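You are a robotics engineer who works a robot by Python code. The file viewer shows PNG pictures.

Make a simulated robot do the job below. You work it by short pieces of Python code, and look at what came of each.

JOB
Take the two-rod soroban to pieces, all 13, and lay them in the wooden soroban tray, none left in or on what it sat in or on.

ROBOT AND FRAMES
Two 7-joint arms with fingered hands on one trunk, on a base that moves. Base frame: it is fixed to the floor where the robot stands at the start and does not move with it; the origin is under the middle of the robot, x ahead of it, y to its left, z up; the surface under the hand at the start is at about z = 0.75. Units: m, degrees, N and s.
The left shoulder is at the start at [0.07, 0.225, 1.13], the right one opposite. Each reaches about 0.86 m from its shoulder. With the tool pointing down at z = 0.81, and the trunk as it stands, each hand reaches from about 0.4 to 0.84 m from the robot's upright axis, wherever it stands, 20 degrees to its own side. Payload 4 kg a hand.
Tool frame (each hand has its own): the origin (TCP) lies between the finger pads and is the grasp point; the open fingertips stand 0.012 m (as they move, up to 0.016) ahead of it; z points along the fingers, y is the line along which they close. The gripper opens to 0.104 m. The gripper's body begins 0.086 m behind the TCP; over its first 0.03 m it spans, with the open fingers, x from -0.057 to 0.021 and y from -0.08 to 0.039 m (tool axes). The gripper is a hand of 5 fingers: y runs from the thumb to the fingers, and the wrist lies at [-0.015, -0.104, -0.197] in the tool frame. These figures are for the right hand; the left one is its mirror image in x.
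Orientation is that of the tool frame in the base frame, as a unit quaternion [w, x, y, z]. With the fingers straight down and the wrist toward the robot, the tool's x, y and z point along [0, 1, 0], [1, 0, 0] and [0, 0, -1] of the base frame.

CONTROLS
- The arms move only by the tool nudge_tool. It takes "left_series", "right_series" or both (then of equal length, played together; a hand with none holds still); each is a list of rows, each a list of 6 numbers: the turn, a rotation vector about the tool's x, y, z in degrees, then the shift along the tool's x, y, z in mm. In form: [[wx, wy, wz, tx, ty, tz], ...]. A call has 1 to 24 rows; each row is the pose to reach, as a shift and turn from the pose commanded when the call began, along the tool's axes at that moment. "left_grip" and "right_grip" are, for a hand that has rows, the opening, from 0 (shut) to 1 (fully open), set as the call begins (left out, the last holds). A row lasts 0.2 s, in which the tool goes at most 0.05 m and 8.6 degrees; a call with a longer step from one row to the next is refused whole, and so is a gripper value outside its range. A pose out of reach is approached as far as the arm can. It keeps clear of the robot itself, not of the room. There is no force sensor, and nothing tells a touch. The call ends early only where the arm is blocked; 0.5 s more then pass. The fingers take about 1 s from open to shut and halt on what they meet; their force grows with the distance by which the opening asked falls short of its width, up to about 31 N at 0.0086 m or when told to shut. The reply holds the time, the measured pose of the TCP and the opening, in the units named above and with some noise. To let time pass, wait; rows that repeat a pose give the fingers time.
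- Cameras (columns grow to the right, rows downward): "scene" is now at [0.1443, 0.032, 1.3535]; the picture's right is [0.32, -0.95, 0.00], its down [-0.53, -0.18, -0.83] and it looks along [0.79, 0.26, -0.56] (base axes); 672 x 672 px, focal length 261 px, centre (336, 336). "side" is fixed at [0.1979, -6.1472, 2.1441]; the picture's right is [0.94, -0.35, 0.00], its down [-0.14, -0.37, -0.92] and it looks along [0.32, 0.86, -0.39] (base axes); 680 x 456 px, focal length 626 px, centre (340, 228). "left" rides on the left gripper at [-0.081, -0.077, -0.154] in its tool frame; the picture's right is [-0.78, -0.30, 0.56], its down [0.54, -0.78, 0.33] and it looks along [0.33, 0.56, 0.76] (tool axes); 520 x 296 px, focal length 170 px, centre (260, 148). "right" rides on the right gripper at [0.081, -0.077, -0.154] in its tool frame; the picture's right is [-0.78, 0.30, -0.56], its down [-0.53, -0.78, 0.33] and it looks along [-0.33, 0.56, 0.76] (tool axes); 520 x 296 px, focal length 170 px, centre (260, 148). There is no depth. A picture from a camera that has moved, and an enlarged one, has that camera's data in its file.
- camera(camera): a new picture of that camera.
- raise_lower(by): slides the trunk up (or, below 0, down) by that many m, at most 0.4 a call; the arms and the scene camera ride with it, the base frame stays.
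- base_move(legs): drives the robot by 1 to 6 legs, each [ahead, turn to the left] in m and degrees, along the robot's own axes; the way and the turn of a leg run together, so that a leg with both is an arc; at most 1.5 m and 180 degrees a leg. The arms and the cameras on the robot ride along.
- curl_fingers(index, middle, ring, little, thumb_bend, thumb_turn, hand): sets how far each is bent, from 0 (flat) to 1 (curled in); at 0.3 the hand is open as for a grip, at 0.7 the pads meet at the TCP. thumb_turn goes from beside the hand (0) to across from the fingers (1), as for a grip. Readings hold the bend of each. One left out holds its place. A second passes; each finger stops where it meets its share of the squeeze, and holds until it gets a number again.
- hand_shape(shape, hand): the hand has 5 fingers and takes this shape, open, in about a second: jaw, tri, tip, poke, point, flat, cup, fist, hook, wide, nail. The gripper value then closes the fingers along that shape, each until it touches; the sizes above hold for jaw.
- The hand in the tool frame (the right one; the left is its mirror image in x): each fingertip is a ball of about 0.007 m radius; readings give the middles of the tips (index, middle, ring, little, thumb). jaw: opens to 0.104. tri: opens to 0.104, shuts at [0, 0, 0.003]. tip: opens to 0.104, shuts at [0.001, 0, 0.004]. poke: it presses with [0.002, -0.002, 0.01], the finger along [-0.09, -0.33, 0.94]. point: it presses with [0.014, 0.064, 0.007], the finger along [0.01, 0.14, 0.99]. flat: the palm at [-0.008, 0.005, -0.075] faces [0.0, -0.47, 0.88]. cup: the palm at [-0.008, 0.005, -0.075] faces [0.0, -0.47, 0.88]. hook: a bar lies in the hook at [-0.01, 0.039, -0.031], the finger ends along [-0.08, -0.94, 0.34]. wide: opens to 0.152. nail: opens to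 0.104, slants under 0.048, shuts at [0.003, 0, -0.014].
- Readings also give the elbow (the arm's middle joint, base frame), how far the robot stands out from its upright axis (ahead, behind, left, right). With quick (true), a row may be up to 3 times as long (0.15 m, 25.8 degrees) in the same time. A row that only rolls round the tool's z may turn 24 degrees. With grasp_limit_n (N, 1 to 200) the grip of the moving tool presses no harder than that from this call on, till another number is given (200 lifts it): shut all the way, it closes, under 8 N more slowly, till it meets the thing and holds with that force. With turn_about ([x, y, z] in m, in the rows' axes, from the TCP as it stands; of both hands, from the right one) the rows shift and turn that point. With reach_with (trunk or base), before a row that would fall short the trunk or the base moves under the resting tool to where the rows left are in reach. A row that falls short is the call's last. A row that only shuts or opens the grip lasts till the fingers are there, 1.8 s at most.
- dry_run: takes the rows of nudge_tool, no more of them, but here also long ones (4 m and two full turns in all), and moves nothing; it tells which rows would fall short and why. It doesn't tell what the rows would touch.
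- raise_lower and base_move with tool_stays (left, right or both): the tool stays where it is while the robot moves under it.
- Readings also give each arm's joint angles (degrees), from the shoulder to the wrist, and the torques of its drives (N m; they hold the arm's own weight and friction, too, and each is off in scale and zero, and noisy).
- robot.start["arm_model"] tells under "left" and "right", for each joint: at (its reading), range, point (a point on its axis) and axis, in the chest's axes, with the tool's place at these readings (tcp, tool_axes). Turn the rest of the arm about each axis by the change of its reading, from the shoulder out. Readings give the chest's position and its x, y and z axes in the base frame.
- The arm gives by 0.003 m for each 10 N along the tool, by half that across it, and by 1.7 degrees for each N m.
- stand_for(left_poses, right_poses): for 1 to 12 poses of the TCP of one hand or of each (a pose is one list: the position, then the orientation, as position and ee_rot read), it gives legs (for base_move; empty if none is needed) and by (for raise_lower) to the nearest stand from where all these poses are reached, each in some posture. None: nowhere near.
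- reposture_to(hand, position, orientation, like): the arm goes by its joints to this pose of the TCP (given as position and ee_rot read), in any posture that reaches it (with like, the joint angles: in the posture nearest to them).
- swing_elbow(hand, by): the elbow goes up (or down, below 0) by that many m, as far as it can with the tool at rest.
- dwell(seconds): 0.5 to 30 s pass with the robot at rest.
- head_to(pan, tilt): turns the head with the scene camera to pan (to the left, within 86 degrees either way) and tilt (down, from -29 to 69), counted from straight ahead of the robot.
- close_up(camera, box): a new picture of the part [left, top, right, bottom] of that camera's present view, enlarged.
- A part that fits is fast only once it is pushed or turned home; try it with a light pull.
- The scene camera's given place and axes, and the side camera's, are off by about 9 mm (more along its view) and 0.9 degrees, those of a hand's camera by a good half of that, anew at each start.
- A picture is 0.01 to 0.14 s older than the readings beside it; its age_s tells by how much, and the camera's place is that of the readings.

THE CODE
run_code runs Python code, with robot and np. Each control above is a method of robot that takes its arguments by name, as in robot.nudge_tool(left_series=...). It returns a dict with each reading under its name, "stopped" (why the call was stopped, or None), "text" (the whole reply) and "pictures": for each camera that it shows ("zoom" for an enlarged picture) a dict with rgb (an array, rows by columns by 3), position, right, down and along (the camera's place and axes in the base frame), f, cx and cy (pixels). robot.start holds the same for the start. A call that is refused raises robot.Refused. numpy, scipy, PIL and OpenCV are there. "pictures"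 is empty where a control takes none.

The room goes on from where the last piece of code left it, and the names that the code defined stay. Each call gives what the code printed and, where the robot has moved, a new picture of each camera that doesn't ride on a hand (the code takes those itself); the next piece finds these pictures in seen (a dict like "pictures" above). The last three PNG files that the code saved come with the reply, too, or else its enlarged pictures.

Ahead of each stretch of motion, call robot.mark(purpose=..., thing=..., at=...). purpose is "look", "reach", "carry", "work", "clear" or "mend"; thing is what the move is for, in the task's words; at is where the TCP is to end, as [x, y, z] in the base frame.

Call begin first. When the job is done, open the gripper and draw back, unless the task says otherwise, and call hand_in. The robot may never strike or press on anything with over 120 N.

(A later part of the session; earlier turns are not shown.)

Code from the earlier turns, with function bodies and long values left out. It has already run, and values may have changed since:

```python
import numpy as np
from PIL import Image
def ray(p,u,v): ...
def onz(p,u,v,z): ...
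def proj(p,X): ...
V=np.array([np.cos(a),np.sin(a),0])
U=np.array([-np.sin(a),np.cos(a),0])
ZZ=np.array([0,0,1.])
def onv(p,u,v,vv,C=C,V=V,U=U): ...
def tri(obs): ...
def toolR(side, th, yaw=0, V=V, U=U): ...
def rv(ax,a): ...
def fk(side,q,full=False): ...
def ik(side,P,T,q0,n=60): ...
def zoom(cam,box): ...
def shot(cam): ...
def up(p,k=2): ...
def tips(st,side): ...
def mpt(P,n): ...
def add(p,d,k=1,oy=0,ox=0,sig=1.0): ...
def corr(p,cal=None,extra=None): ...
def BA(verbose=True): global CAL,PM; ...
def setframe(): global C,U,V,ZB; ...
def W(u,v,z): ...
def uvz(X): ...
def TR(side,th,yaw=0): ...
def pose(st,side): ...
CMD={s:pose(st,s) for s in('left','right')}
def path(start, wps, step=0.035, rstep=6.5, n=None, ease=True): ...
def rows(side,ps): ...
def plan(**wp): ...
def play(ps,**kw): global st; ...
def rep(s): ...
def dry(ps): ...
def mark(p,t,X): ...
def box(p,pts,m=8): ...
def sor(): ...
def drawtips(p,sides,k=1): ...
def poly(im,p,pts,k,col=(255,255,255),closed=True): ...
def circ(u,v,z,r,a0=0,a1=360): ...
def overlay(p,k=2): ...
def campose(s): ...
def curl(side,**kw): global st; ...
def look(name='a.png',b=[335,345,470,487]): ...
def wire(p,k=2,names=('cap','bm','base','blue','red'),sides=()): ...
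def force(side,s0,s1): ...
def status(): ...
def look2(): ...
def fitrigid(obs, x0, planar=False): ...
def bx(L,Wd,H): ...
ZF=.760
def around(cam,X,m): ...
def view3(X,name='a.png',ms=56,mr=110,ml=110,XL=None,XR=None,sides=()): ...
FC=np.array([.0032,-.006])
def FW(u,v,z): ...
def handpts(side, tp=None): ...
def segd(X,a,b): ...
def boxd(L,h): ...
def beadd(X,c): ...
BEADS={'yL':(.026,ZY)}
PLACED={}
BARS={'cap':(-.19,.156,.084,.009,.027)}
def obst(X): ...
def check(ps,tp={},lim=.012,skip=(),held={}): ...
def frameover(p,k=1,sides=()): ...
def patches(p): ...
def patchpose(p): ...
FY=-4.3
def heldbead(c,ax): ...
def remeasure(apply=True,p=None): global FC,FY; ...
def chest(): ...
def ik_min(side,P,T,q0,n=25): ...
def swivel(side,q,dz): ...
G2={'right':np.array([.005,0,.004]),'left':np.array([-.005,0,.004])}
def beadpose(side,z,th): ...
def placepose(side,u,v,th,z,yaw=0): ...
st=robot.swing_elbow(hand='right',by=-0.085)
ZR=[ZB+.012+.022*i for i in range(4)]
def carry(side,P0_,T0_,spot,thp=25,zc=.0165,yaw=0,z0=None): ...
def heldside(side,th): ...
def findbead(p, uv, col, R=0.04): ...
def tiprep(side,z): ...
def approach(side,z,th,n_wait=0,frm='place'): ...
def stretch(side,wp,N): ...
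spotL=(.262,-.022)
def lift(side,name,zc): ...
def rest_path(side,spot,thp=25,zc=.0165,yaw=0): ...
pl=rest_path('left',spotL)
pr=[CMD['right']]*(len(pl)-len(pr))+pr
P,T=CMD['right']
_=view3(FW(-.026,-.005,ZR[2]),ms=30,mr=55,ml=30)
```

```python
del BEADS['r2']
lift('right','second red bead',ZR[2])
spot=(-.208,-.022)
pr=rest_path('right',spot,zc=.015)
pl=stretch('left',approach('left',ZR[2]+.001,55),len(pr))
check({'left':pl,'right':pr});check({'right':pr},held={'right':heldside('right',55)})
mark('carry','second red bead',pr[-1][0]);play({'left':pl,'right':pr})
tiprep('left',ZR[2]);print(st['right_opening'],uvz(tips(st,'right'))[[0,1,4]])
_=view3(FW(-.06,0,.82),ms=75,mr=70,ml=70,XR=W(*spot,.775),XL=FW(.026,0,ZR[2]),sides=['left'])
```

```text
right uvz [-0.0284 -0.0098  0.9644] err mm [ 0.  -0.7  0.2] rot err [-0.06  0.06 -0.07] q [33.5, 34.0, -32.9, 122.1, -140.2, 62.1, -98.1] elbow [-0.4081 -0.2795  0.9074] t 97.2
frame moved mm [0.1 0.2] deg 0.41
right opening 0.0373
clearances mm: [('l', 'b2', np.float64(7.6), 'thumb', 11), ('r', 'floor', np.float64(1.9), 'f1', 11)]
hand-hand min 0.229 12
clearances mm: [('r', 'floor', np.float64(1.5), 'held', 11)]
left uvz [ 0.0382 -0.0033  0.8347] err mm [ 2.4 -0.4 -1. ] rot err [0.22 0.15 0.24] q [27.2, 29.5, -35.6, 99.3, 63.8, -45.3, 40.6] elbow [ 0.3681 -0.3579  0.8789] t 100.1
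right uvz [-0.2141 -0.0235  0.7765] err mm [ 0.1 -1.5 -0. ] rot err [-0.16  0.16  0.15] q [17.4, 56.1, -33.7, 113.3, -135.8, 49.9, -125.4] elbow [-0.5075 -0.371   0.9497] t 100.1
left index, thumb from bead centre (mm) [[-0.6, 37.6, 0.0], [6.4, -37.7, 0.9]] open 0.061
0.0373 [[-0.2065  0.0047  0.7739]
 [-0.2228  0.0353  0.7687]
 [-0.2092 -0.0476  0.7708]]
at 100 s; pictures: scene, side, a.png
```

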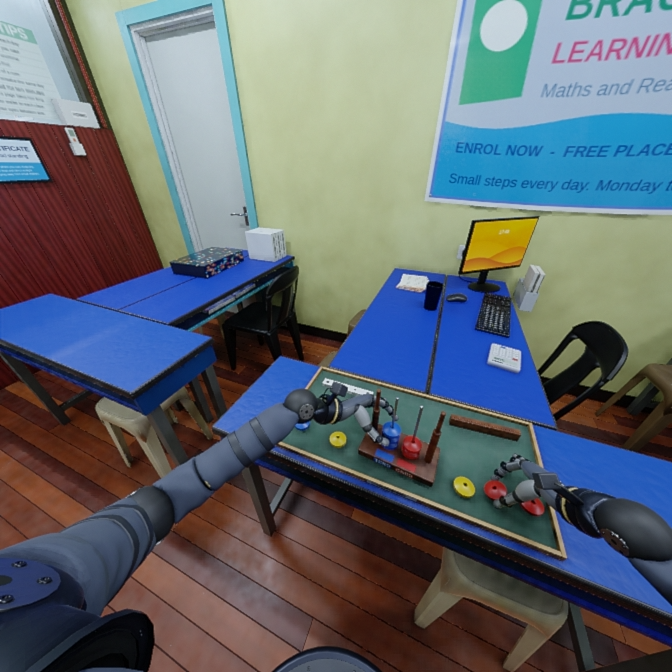

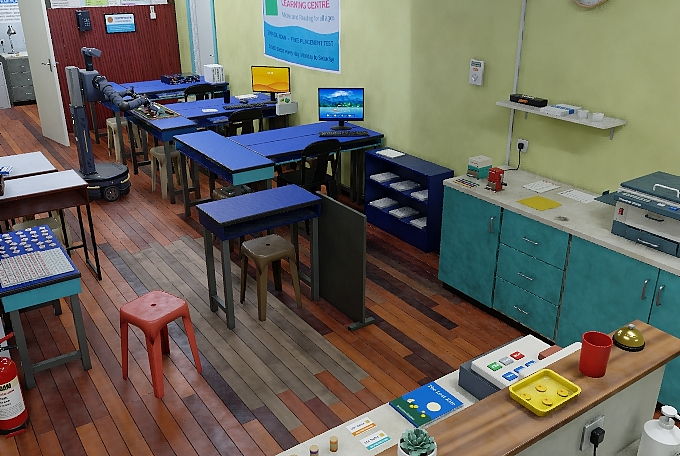

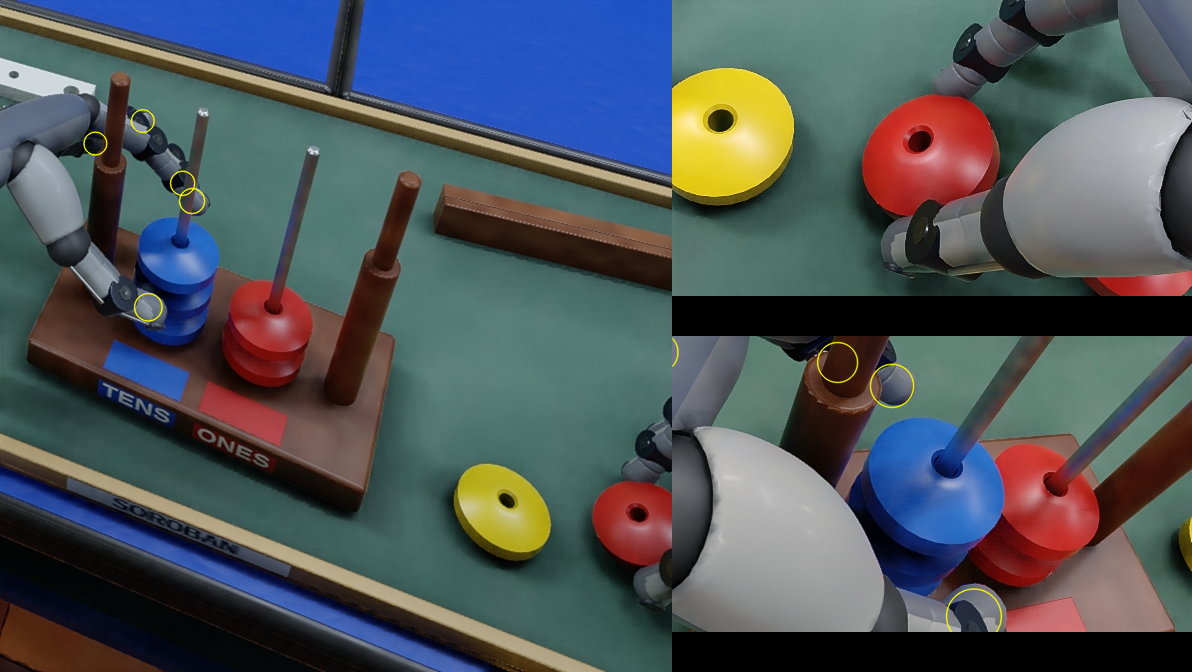

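```python
mark('clear','second red bead',CMD['right'][0])
curl('right',index=.46,thumb_bend=.57)
mark('work','second blue bead',CMD['left'][0])
curl('left',index=.585,thumb_bend=.60);tiprep('left',ZR[2]);print(st['right_fingertips'])
_=view3(FW(.026,-.005,ZR[2]),ms=30,mr=70,ml=55,XR=W(*spot,.775));remeasure(False)
print(findbead(around('scene',W(*spot,.77),30),spot,'r'),findbead(_[1],spot,'r'))
```

```text
right stopped None bend [0.45, 0.3, 0.0, 0.0, 0.34, 0.98] open 0.0527 t 101.0
 tips [[0.0066, 0.0392, 0.0037], [-0.0112, 0.0588, 0.0032], [-0.0326, 0.0982, -0.0235], [-0.0541, 0.0784, -0.0393], [0.003, -0.0287, 0.0059]]
 uvz [[-0.2063, 0.0158, 0.7763], [-0.2226, 0.0354, 0.7692], [-0.2088, -0.0521, 0.773]]
left stopped None bend [0.54, 0.3, 0.0, 0.0, 0.58, 0.97] open 0.0365 t 102.3
 tips [[-0.0059, 0.0268, 0.0047], [0.0109, 0.0592, 0.0037], [0.0333, 0.0973, -0.024], [0.0531, 0.075, -0.0371], [-0.0059, -0.0237, 0.002]]
 uvz [[0.0293, 0.0226, 0.8371], [0.0376, 0.0556, 0.8239], [0.035, -0.0276, 0.8387]]
left index, thumb from bead centre (mm) [[-0.4, 26.0, 0.6], [5.3, -24.3, 2.2]] open 0.0365
[[0.0058, 0.0395, 0.0054], [-0.0112, 0.0588, 0.0032], [-0.0326, 0.0982, -0.0235], [-0.0541, 0.0784, -0.0393], [0.0025, -0.0275, 0.0061]]
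frame moved mm [-0.1 -0.2] deg -0.27
(np.float64(-0.2131), np.float64(-0.0211), 1411) (np.float64(-0.2142), np.float64(-0.0228), 1328)
at 102 s; pictures: scene, side, a.png
```

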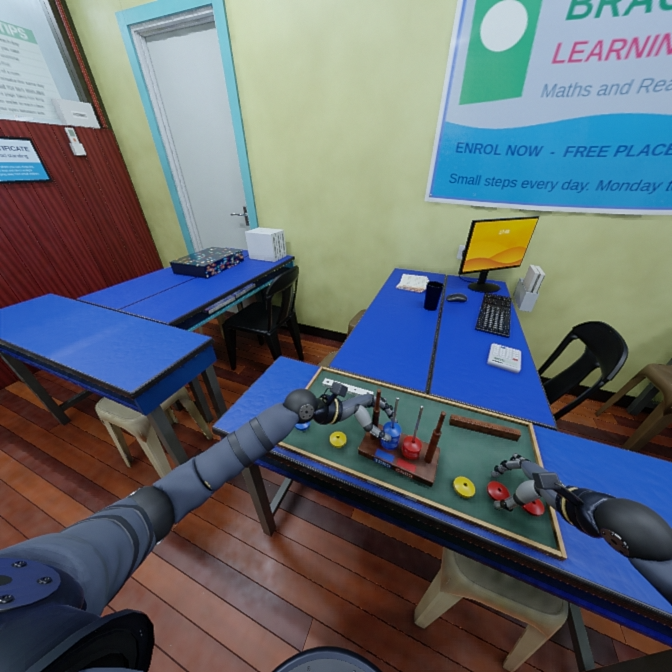

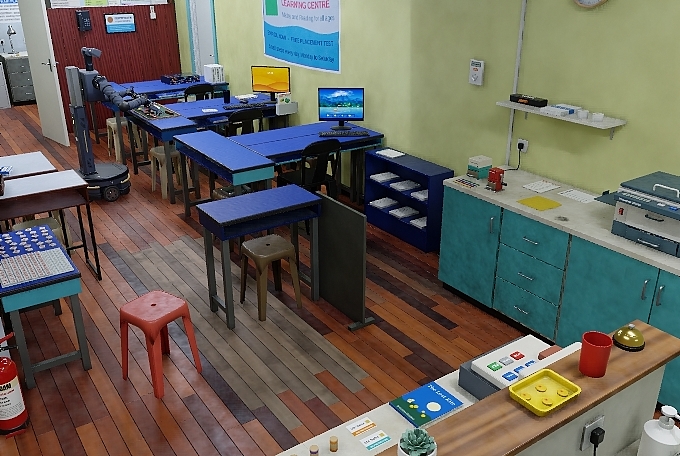

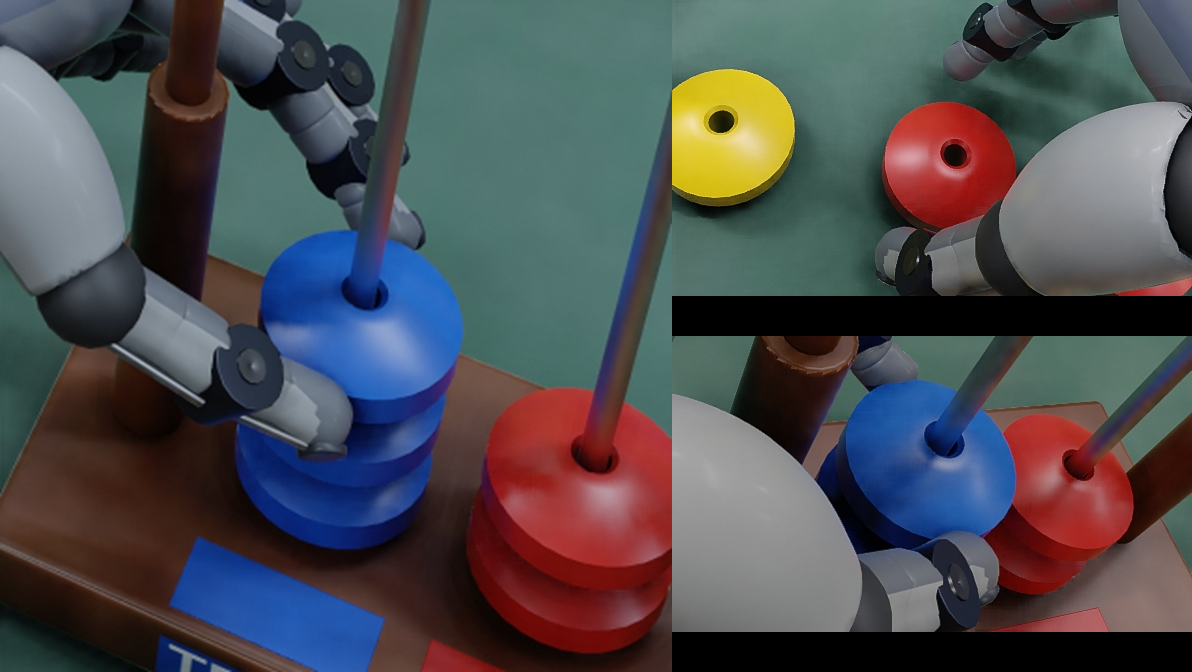

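```python
PLACED['r2']=(-.2135,-.022)
mark('clear','second red bead',CMD['right'][0])
curl('right',thumb_bend=.50)
del BEADS['b2']
lift('left','second blue bead',ZR[2])
spotL=(.204,-.015)
pl=rest_path('left',spotL,zc=.0155)
pr=stretch('right',approach('right',ZR[1]+.002,55),len(pl))
check({'left':pl,'right':pr});check({'left':pl},held={'left':heldside('left',55)});print(st['right_fingertips'])
```

```text
right stopped None bend [0.45, 0.3, 0.0, 0.0, 0.33, 0.99] open 0.0702 t 103.5
 tips [[0.0058, 0.0395, 0.0054], [-0.0112, 0.0588, 0.0032], [-0.0326, 0.0982, -0.0235], [-0.0541, 0.0784, -0.0393], [-0.0004, -0.0463, 0.0043]]
 uvz [[-0.2063, 0.016, 0.7744], [-0.2226, 0.0353, 0.7692], [-0.2126, -0.0698, 0.7731]]
left uvz [ 0.0374 -0.0032  0.9624] err mm [ 1.7 -0.2 -1.8] rot err [0.22 0.15 0.24] q [38.7, 30.4, -32.0, 108.8, 62.9, -59.9, 55.8] elbow [ 0.3776 -0.3107  0.9166] t 105.9
frame moved mm [-0.2 -0.1] deg -0.25
left opening 0.0366
clearances mm: [('l', 'floor', np.float64(2.1), 'f1', 11), ('r', 'post-1', np.float64(10.0), 'palm', 11), ('r', 'r1', np.float64(10.4), 'f0', 10)]
hand-hand min 0.211 11
clearances mm: [('l', 'floor', np.float64(2.0), 'held', 11), ('l', 'p_yL', np.float64(10.7), 'held', 10)]
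[[0.0058, 0.0395, 0.0054], [-0.0112, 0.0588, 0.0032], [-0.0326, 0.0982, -0.0235], [-0.0541, 0.0784, -0.0393], [-0.0001, -0.0505, 0.004]]
at 106 s; pictures: scene, side, 394_zoom.png
```

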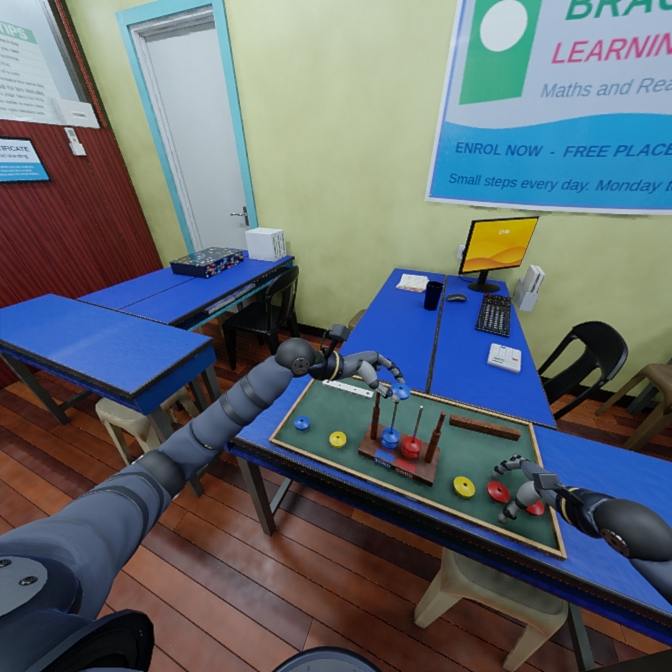

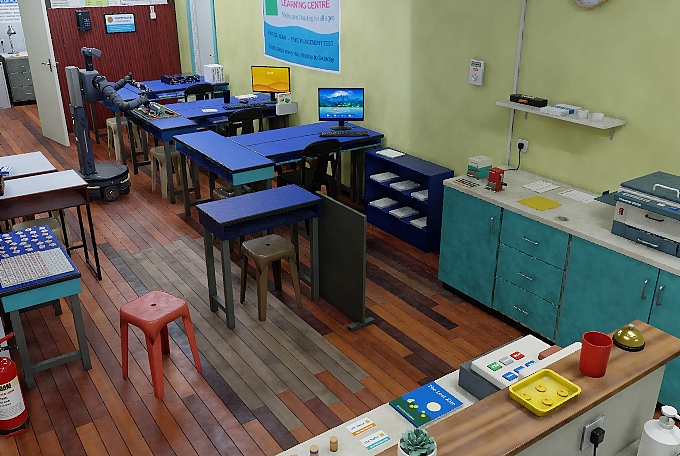

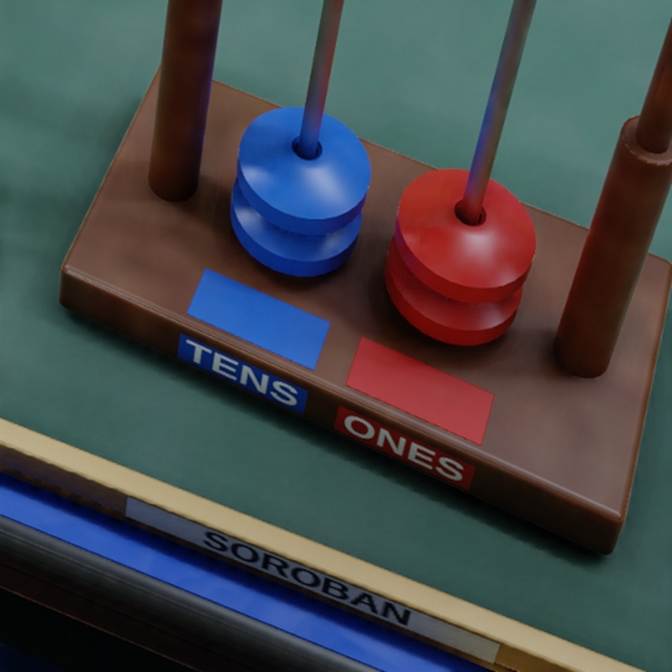

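```python
spotL=(.205,-.02);pl=rest_path('left',spotL,zc=.016)
mark('carry','second blue bead',pl[-1][0]);play({'left':pl,'right':pr})
tiprep('right',ZR[1]);print(st['left_opening'],uvz(tips(st,'left'))[[0,1,4]])
_=view3(FW(0,0,.82),ms=100,mr=70,ml=70,XL=W(*spotL,.775),XR=FW(-.026,0,ZR[1]),sides=['right'])
```

```text
left uvz [ 0.2134 -0.0188  0.778 ] err mm [2.2 1.2 0.5] rot err [ 0.21  0.22 -0.03] q [24.6, 46.9, -34.1, 103.9, 52.1, -53.7, 37.5] elbow [ 0.446  -0.4007  0.9233] t 108.8
right uvz [-0.0278 -0.0075  0.815 ] err mm [0.8 0.3 0.3] rot err [-0.23  0.01 -0.16] q [16.6, 30.3, -34.1, 109.6, -147.2, 41.6, -110.3] elbow [-0.3928 -0.3518  0.8567] t 108.8
right index, thumb from bead centre (mm) [[-0.8, 39.8, 2.1], [1.9, -50.2, -1.8]] open 0.0748
0.0364 [[ 0.2055  0.0078  0.7759]
 [ 0.2217  0.0403  0.7699]
 [ 0.2053 -0.0437  0.7767]]
at 109 s; pictures: scene, side, a.png
```

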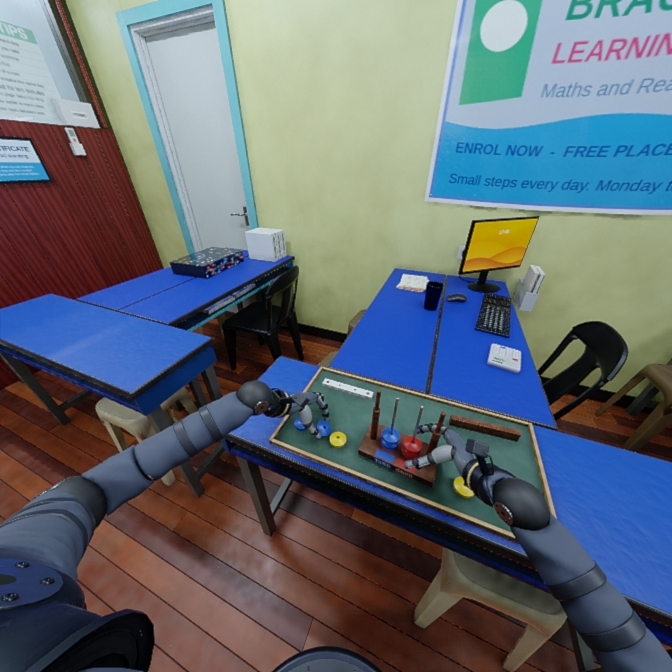

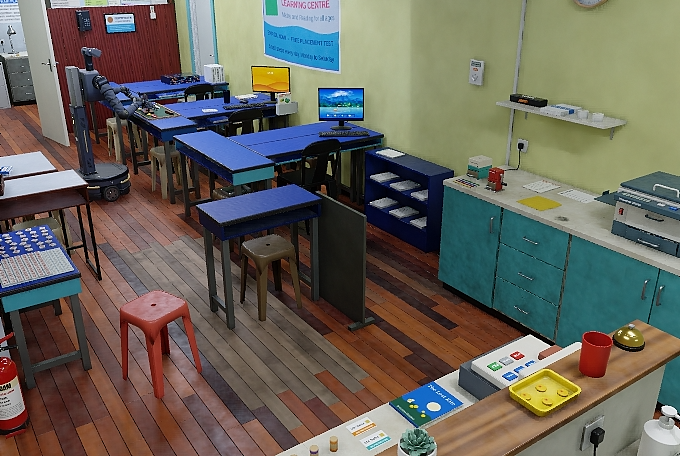

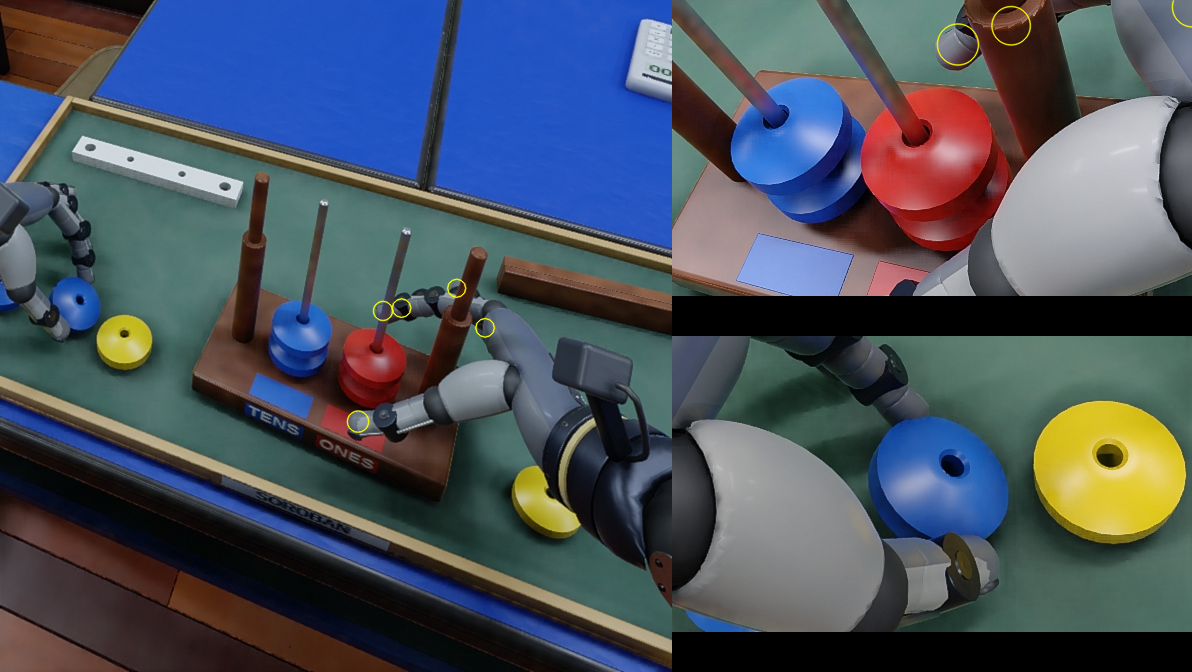

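```python
mark('work','third red bead',CMD['right'][0])
curl('right',index=.54,thumb_bend=.70)
mark('clear','second blue bead',CMD['left'][0])
curl('left',index=.46,thumb_bend=.47);tiprep('right',ZR[1]);print(st['right_fingertips'])
_=view3(FW(-.026,-.005,ZR[1]),ms=30,mr=55,ml=70,XL=W(*spotL,.775));remeasure(False)
print(findbead(around('scene',W(*spotL,.77),30),spotL,'b'),findbead(_[2],spotL,'b'))
```

```text
right stopped None bend [0.54, 0.3, 0.0, 0.0, 0.32, 0.99] open 0.0389 t 110.1
 tips [[0.0046, 0.0282, 0.0038], [-0.0112, 0.0588, 0.0032], [-0.0326, 0.0982, -0.0235], [-0.0541, 0.0784, -0.0393], [0.0011, -0.0255, 0.0061]]
 uvz [[-0.0239, 0.0206, 0.8163], [-0.0359, 0.0503, 0.8037], [-0.0197, -0.0329, 0.8122]]
left stopped None bend [0.46, 0.3, 0.0, 0.0, 0.37, 0.97] open 0.063 t 111.2
 tips [[-0.006, 0.0386, 0.0038], [0.0109, 0.0592, 0.0037], [0.0333, 0.0973, -0.024], [0.0531, 0.075, -0.0371], [-0.0051, -0.0397, 0.003]]
 uvz [[0.2066, 0.02, 0.7766], [0.222, 0.0406, 0.7696], [0.2078, -0.0583, 0.7771]]
right index, thumb from bead centre (mm) [[-0.8, 27.9, 2.4], [3.0, -26.0, -2.4]] open 0.0385
[[0.0055, 0.0277, 0.0037], [-0.0112, 0.0588, 0.0032], [-0.0326, 0.0982, -0.0235], [-0.0541, 0.0784, -0.0393], [0.0012, -0.0263, 0.0061]]
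frame moved mm [0.6 0.1] deg 0.13
(np.float64(0.208), np.float64(-0.0203), 1636) (np.float64(0.2103), np.float64(-0.0181), 1454)
at 111 s; pictures: scene, side, a.png
```

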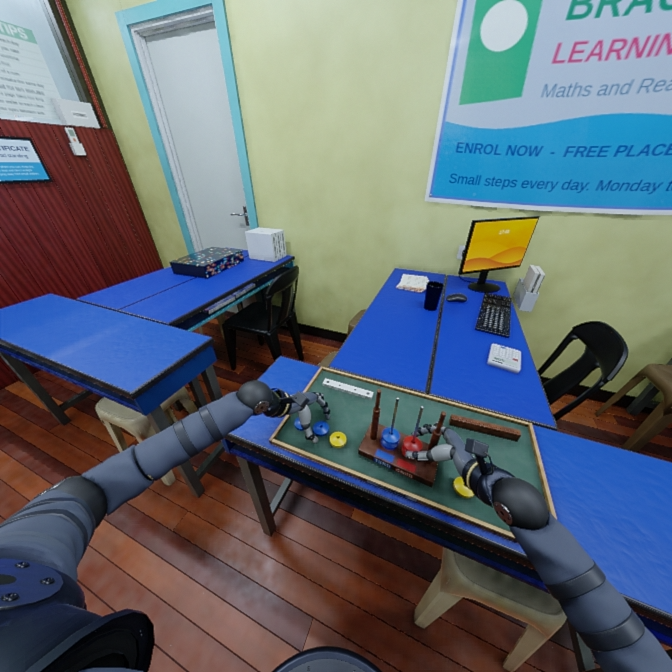

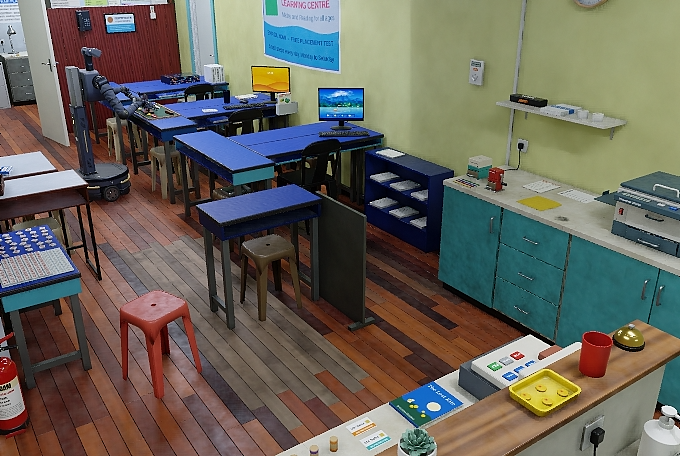

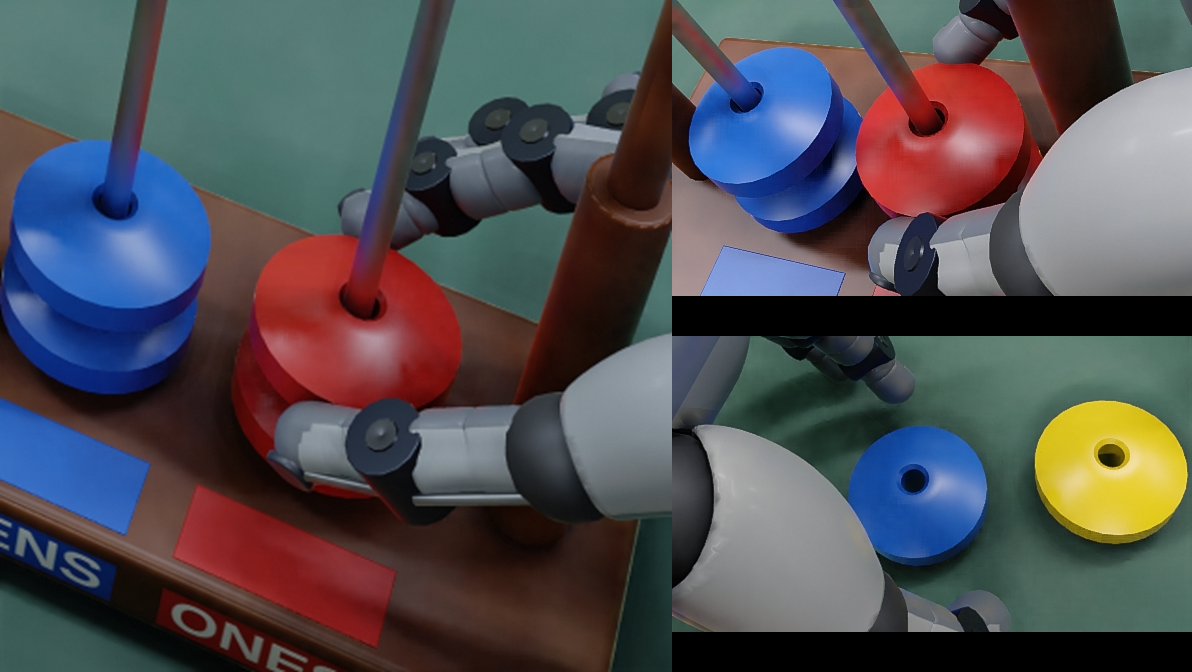

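```python
PLACED['b2']=(.209,-.019)
mark('work','third red bead',CMD['right'][0])
curl('right',index=.565);tiprep('right',ZR[1])
pc=corr(_[0]);A=around('scene',W(-.19,.155,.775),45);Image.fromarray(A['rgb']).save('b.png')
im=A['rgb'].copy();u,v,a,b,h=BARS['cap'];poly(im,A,[W(u+i*a,v+j*b,ZF+h) for i,j in((1,1),(1,-1),(-1,-1),(-1,1))],1,(0,255,0));Image.fromarray(im).save('b.png')
def spotscore(side,u,v,yaw,thp=25):
    tp=np.array(st[side+'_fingertips']);tp[0,1]=.04;tp[4,1]=-.053 if side=='right' else -.042
    S,N=handpts(side,tp);hb=heldside(side,55);hb2=hb.copy();S=np.vstack([S,hb]);P,T=placepose(side,u,v,thp,ZF+.0155,yaw)
    X=P+S[:,:3]@T.T;D=obst(X);return min((float((d-S[:,3]).min()),k) for k,d in D.items() if k!='floor')
for side,s in(('right',-1),('left',1)):
    res=[(spotscore(side,s*u,v,s*yaw),s*u,v,s*yaw) for u in np.arange(.17,.281,.01) for v in np.arange(.03,.101,.01) for yaw in(0,15,30)]
    res.sort(key=lambda r:-r[0][0]);print(side);[print('  ',round(r[0][0]*1000,1),r[0][1],round(r[1],3),round(r[2],3),r[3]) for r in res[:14]]
```

```text
right stopped None bend [0.56, 0.3, 0.0, 0.0, 0.36, 0.99] open 0.0375 t 112.1
 tips [[0.0052, 0.0248, 0.0044], [-0.0112, 0.0588, 0.0032], [-0.0326, 0.0982, -0.0235], [-0.0541, 0.0784, -0.0393], [0.0015, -0.0265, 0.0059]]
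 uvz [[-0.0215, 0.0179, 0.8169], [-0.0346, 0.051, 0.8042], [-0.0183, -0.0333, 0.813]]
right index, thumb from bead centre (mm) [[0.9, 25.3, 2.4], [4.2, -25.9, -1.5]] open 0.0375
right
   18.2 p_cap -0.19 0.06 -30
   17.5 p_yR -0.18 0.06 -30
   15.8 p_yR -0.17 0.06 -30
   13.6 rim -0.2 0.07 -30
   13.6 rim -0.2 0.06 -30
   12.8 p_yR -0.19 0.05 -30
   10.9 p_r2 -0.2 0.05 -30
   10.6 rim -0.21 0.08 -30
   10.6 rim -0.21 0.07 -30
   10.2 p_r2 -0.21 0.06 -30
   9.6 p_r2 -0.23 0.07 -15
   9.6 rim -0.26 0.07 -15
   9.6 rim -0.26 0.08 -15
   9.1 rim -0.24 0.07 -30
left
   21.6 p_yL 0.18 0.06 30
   20.9 p_yL 0.17 0.06 30
   20.8 rim 0.19 0.06 30
   15.6 p_yL 0.19 0.05 30
   13.9 rim 0.2 0.07 30
   13.9 rim 0.2 0.06 30
   13.5 p_beam 0.19 0.07 30
   13.4 p_beam 0.17 0.07 30
   13.4 p_beam 0.18 0.07 30
   12.7 p_beam 0.18 0.05 15
   12.7 p_yL 0.18 0.05 30
   11.8 p_yL 0.17 0.05 30
   10.8 p_beam 0.2 0.08 30
   10.5 p_b2 0.2 0.05 30
at 112 s; pictures: scene, side, b.png
```

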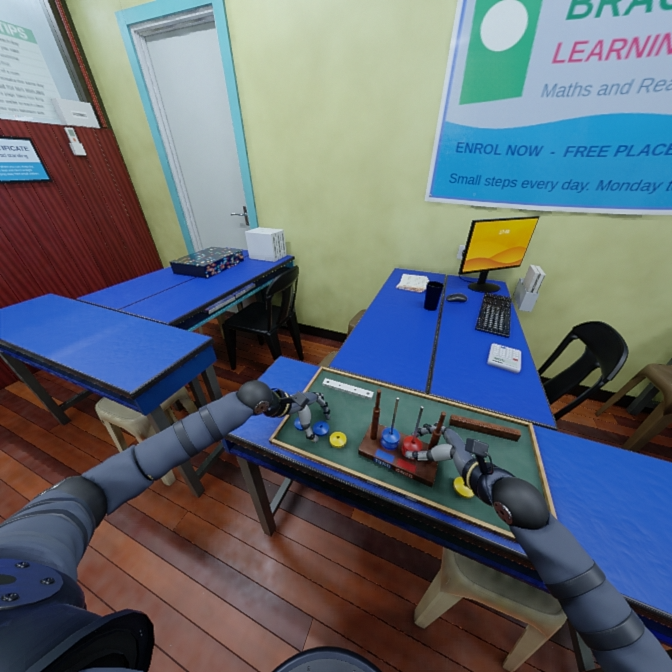

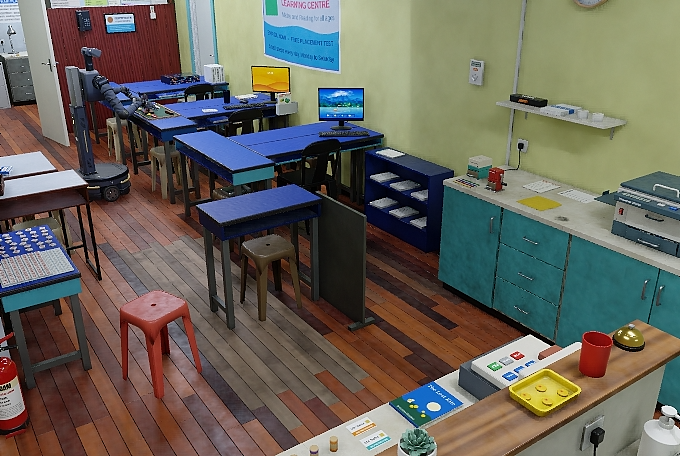

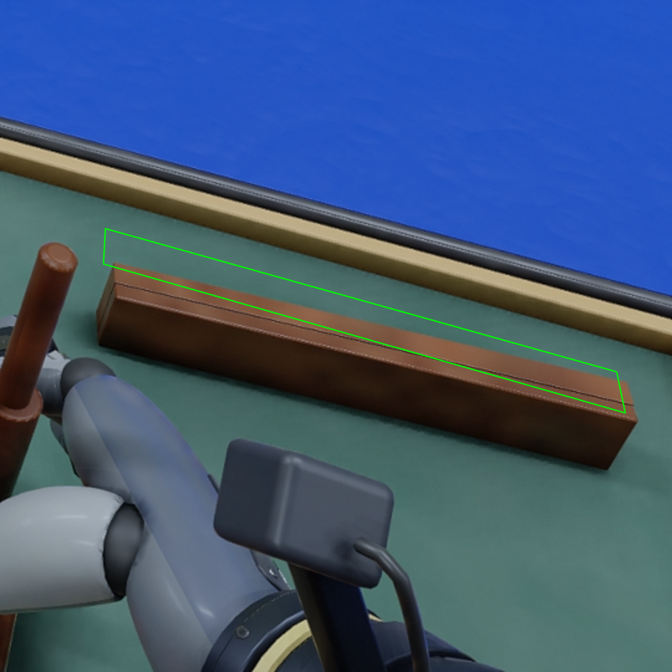

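```python
q=corr(A);cs=[uvz(onz(q,a,b,ZF+.027)) for a,b in((114,264),(114,296),(637,420),(626,381))];print(np.array(cs))
c0=(cs[0]+cs[1])/2;c1=(cs[2]+cs[3])/2;del BARS['cap']
for i in range(6):
    c=c0+(c1-c0)*(i+.5)/6;BARS['cap%d'%i]=(c[0],c[1],.0145,.0095,.027)
Bm=around('scene',W(.195,.16,.77),35);im=Bm['rgb'].copy();u,v,a,b,h=BARS['beam'];poly(im,Bm,[W(u+i*a,v+j*b,ZF+h) for i,j in((1,1),(1,-1),(-1,-1),(-1,1))],1,(0,255,0));Image.fromarray(im).save('b.png')
for side,s in(('right',-1),('left',1)):
    res=[(spotscore(side,s*u,v,s*yaw),s*u,v,s*yaw) for u in np.arange(.23,.271,.01) for v in np.arange(.04,.091,.01) for yaw in(10,20,30)]
    res.sort(key=lambda r:-r[0][0]);print(side)
    for r in res[:5]:
        PLACED['tmp']=(r[1]+s*.004,r[2])
        r2_=max((spotscore(side,s*u,v,s*yaw),s*u,v,s*yaw) for u in np.arange(.14,.201,.01) for v in np.arange(.03,.071,.01) for yaw in(0,10,20,30))
        del PLACED['tmp'];print('  ',round(r[0][0]*1000,1),r[0][1],np.round(r[1:],3),'then',round(r2_[0][0]*1000,1),r2_[0][1],np.round(r2_[1:],3))
```

```text
[[-0.1098  0.1483  0.787 ]
 [-0.1103  0.1328  0.787 ]
 [-0.2773  0.1451  0.787 ]
 [-0.2765  0.1617  0.787 ]]
right
   9.1 rim [ -0.24   0.08 -30.  ] then 6.5 p_tmp [ -0.17   0.06 -30.  ]
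   9.1 rim [ -0.24   0.07 -30.  ] then 12.0 p_tmp [ -0.17   0.06 -30.  ]
   8.0 rim [ -0.25   0.07 -20.  ] then 12.0 p_tmp [ -0.18   0.06 -30.  ]
   7.8 rim [ -0.25   0.08 -30.  ] then 8.0 p_tmp [ -0.18   0.05 -20.  ]
   7.8 rim [ -0.25   0.09 -30.  ] then 5.7 p_tmp [ -0.18   0.05 -20.  ]
left
   10.2 rim [ 0.23  0.07 10.  ] then 13.4 p_beam [ 0.17  0.07 30.  ]
   10.2 p_b2 [ 0.23  0.06 10.  ] then 17.2 p_tmp [ 0.17  0.06 30.  ]
   9.4 rim [ 0.24  0.06 30.  ] then 17.2 p_tmp [ 0.18  0.06 30.  ]
   9.4 rim [ 0.24  0.07 30.  ] then 13.4 p_beam [ 0.18  0.07 30.  ]
   9.4 rim [ 0.24  0.08 30.  ] then 10.1 p_beam [ 0.18  0.06 20.  ]
at 112 s; pictures: b.png
```

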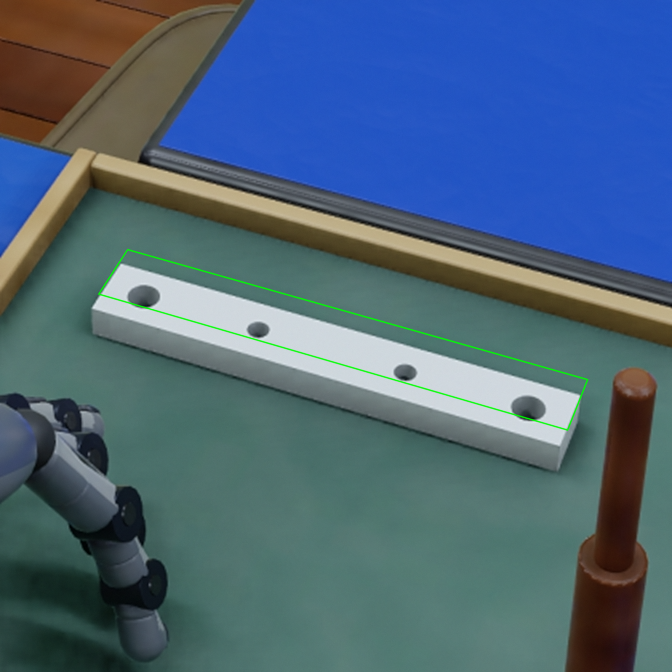

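```python
BARS['beam']=(.198,.152,.082,.012,.012)
del BEADS['r1']
lift('right','third red bead',ZR[1])
spot=(-.243,.07)
pr=rest_path('right',spot,zc=.0155,yaw=-28)
pl=stretch('left',approach('left',ZR[1]+.001,55),len(pr))
check({'left':pl,'right':pr});check({'right':pr},held={'right':heldside('right',55)});print(len(pl),len(pr));dry({'left':pl,'right':pr+[pr[-1]]*(len(pl)-len(pr))})
```

```text
right uvz [-0.0262 -0.0099  0.9635] err mm [ 2.3 -2.1 -0.7] rot err [-0.17  0.09 -0.12] q [31.4, 30.1, -29.5, 121.9, -141.0, 65.2, -101.6] elbow [-0.3908 -0.2837  0.8911] t 114.3
frame moved mm [0. 0.] deg 0.2
right opening 0.0372
clearances mm: [('l', 'post1', np.float64(10.0), 'palm', 12), ('l', 'b1', np.float64(7.1), 'thumb', 11), ('l', 'p_b2', np.float64(11.8), 'thumb', 0), ('r', 'floor', np.float64(2.4), 'f1', 12), ('r', 'rim', np.float64(9.5), 'f2', 12)]
hand-hand min 0.218 0
clearances mm: [('r', 'floor', np.float64(2.0), 'held', 12), ('r', 'rim', np.float64(9.5), 'f2', 12)]
13 13
{'left': 13, 'right': 13} every row is in reach
left fingertips at the last pose, as now bent (base frame): [[0.604, 0.397, 0.816], [0.623, 0.411, 0.802], [0.655, 0.452, 0.8], [0.63, 0.47, 0.791], [0.529, 0.386, 0.815]]
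right fingertips at the last pose, as now bent (base frame): [[0.726, 0.138, 0.776], [0.757, 0.116, 0.769], [0.787, 0.075, 0.785], [0.762, 0.056, 0.79], [0.674, 0.147, 0.772]]
at 114 s; pictures: scene, side, 425_zoom.png
```

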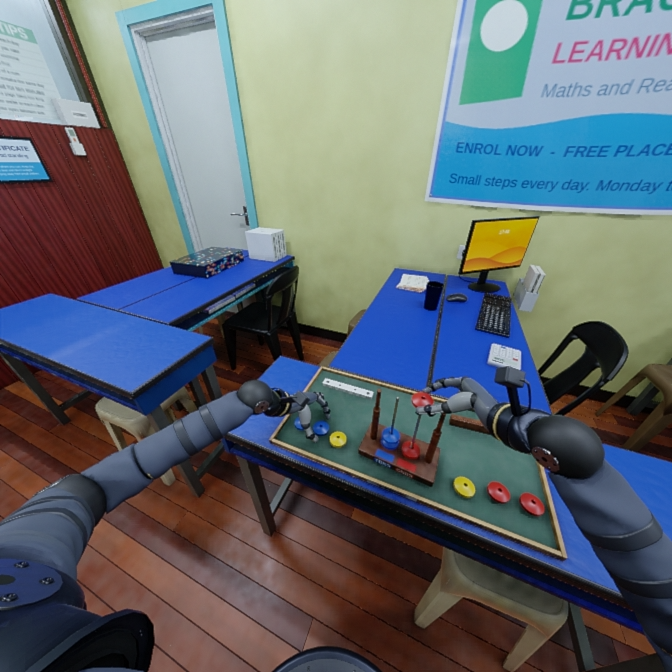

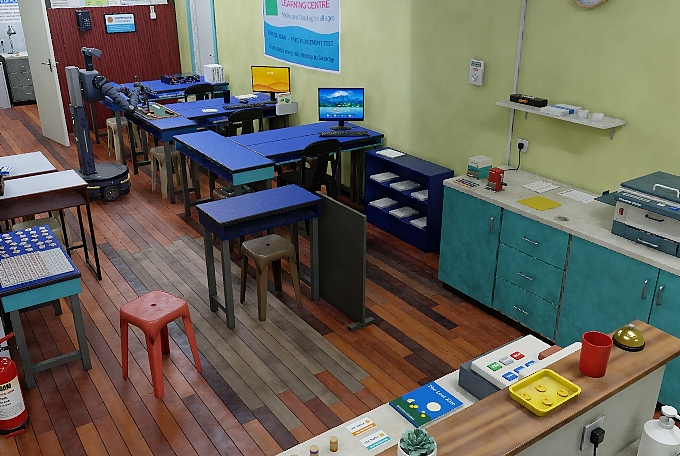

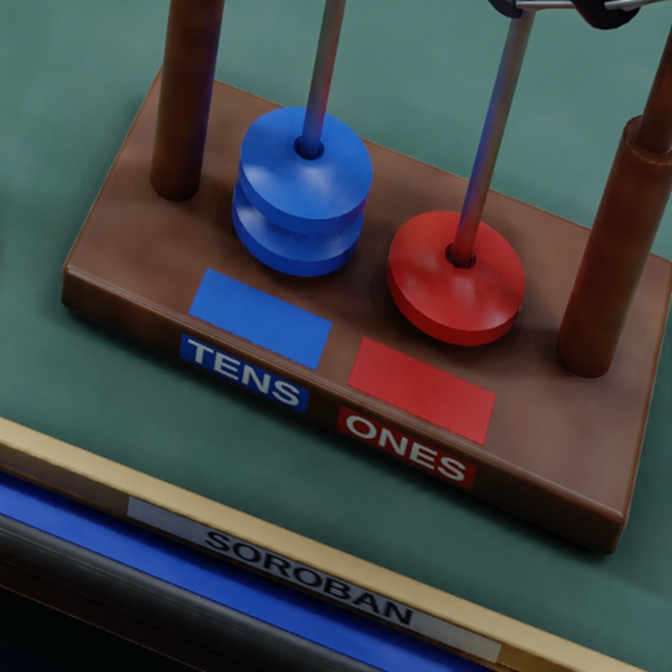

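```python
wp=approach('left',ZR[1]+.001,55);wp[-1]=(wp[-1][0]-U*.0015,)+wp[-1][1:]
pl=stretch('left',wp,len(pr))
mark('carry','third red bead',pr[-1][0]);play({'left':pl,'right':pr})
tiprep('left',ZR[1]);print(st['right_opening'],uvz(tips(st,'right'))[[0,1,4]])
_=view3(FW(-.08,0.03,.80),ms=95,mr=90,ml=70,XR=W(*spot,.775),XL=FW(.026,0,ZR[1]),sides=['left'])
```

```text
left uvz [ 0.0347 -0.002   0.8133] err mm [ 0.6  0.9 -0.4] rot err [0.05 0.02 0.07] q [25.5, 28.2, -35.6, 96.8, 64.8, -43.4, 36.7] elbow [ 0.3603 -0.3649  0.869 ] t 117.4
right uvz [-0.2495  0.0667  0.777 ] err mm [-1.  -0.4 -0. ] rot err [ 0.18 -0.05 -0.19] q [24.0, 43.4, -31.6, 102.8, -157.0, 64.0, -103.0] elbow [-0.4544 -0.3305  0.9126] t 117.4
left index, thumb from bead centre (mm) [[-4.1, 39.4, 1.5], [3.5, -36.0, 0.2]] open 0.0611
0.0373 [[-0.2553  0.0897  0.7746]
 [-0.285   0.1144  0.7693]
 [-0.2342  0.0423  0.7721]]
at 117 s; pictures: scene, side, a.png
```

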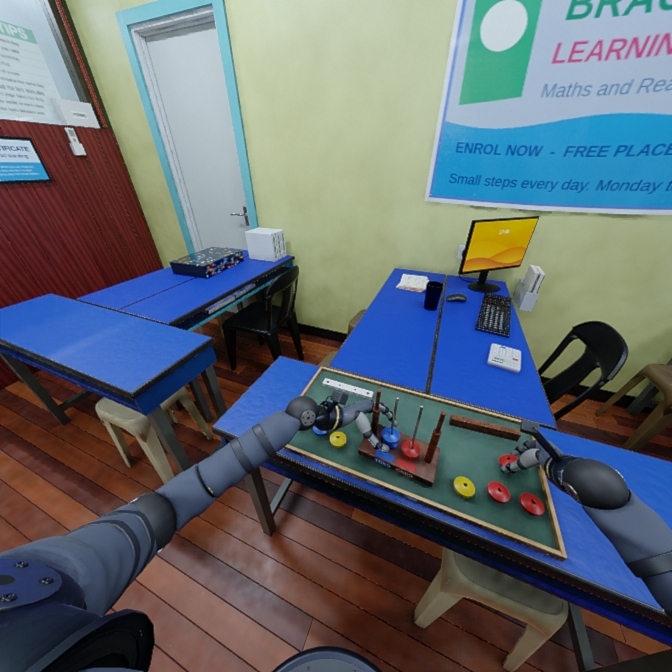

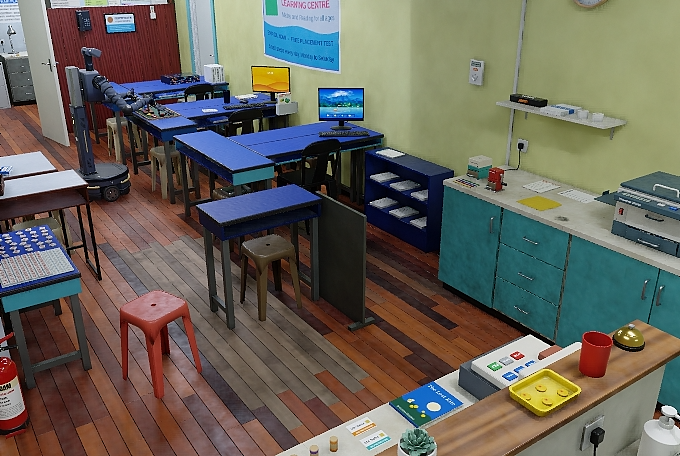

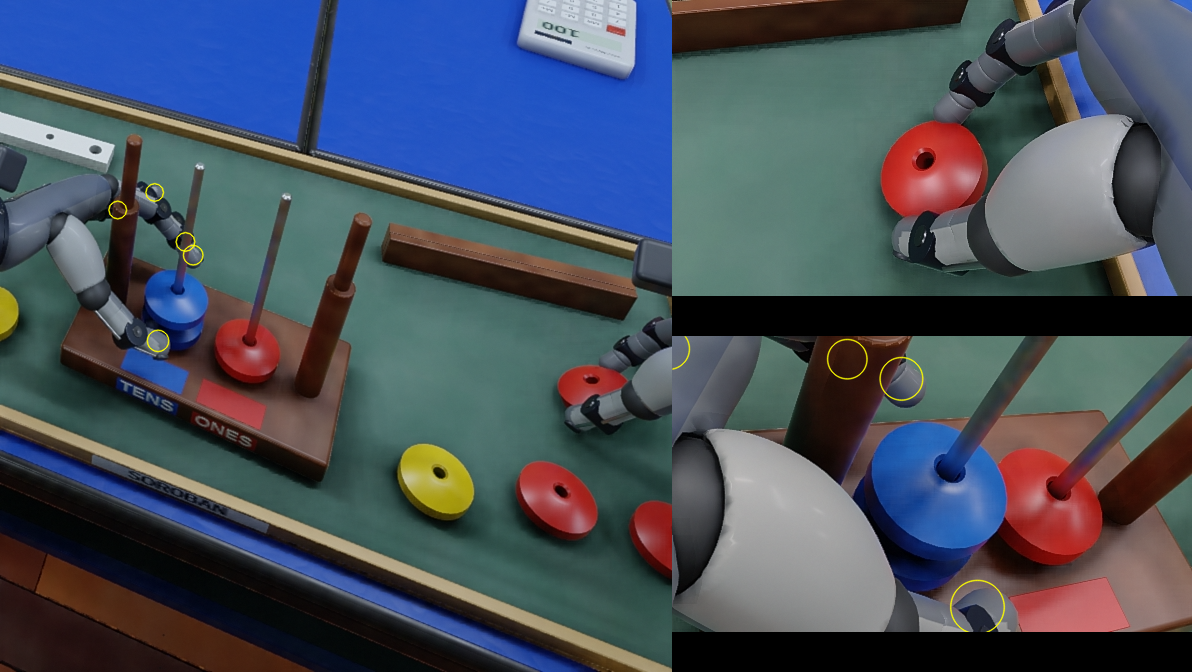

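```python
mark('clear','third red bead',CMD['right'][0])
curl('right',index=.46,thumb_bend=.50)
mark('work','third blue bead',CMD['left'][0])
curl('left',index=.585,thumb_bend=.595);tiprep('left',ZR[1]);print(st['right_fingertips'])
_=view3(FW(.026,-.005,ZR[1]),ms=40,mr=80,ml=60,XR=W(*spot,.775));remeasure(False)
print(findbead(around('scene',W(*spot,.77),30),spot,'r'),findbead(_[1],spot,'r'))
```

```text
right stopped None bend [0.46, 0.3, 0.0, 0.0, 0.37, 0.98] open 0.0576 t 118.3
 tips [[0.0055, 0.0379, 0.003], [-0.0112, 0.0588, 0.0032], [-0.0326, 0.0982, -0.0235], [-0.0541, 0.0784, -0.0393], [0.0011, -0.0342, 0.0039]]
 uvz [[-0.2617, 0.1032, 0.7771], [-0.2848, 0.1145, 0.7698], [-0.2308, 0.0379, 0.7744]]
left stopped None bend [0.55, 0.3, 0.0, 0.0, 0.57, 0.96] open 0.0368 t 119.6
 tips [[-0.0057, 0.0265, 0.0049], [0.0109, 0.0592, 0.0037], [0.0333, 0.0973, -0.024], [0.0531, 0.075, -0.0371], [-0.0061, -0.0261, 0.0036]]
 uvz [[0.0252, 0.0242, 0.815], [0.0333, 0.0576, 0.8021], [0.0298, -0.0282, 0.8161]]
left index, thumb from bead centre (mm) [[-4.3, 27.6, 0.6], [0.4, -24.8, 1.6]] open 0.0368
[[0.0055, 0.0379, 0.003], [-0.0112, 0.0588, 0.0032], [-0.0326, 0.0982, -0.0235], [-0.0541, 0.0784, -0.0393], [0.0011, -0.0342, 0.0039]]
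frame moved mm [ 0.1 -0.1] deg -0.1
(np.float64(-0.2443), np.float64(0.0677), 715) (np.float64(-0.2469), np.float64(0.0601), 1378)
at 120 s; pictures: scene, side, a.png
```

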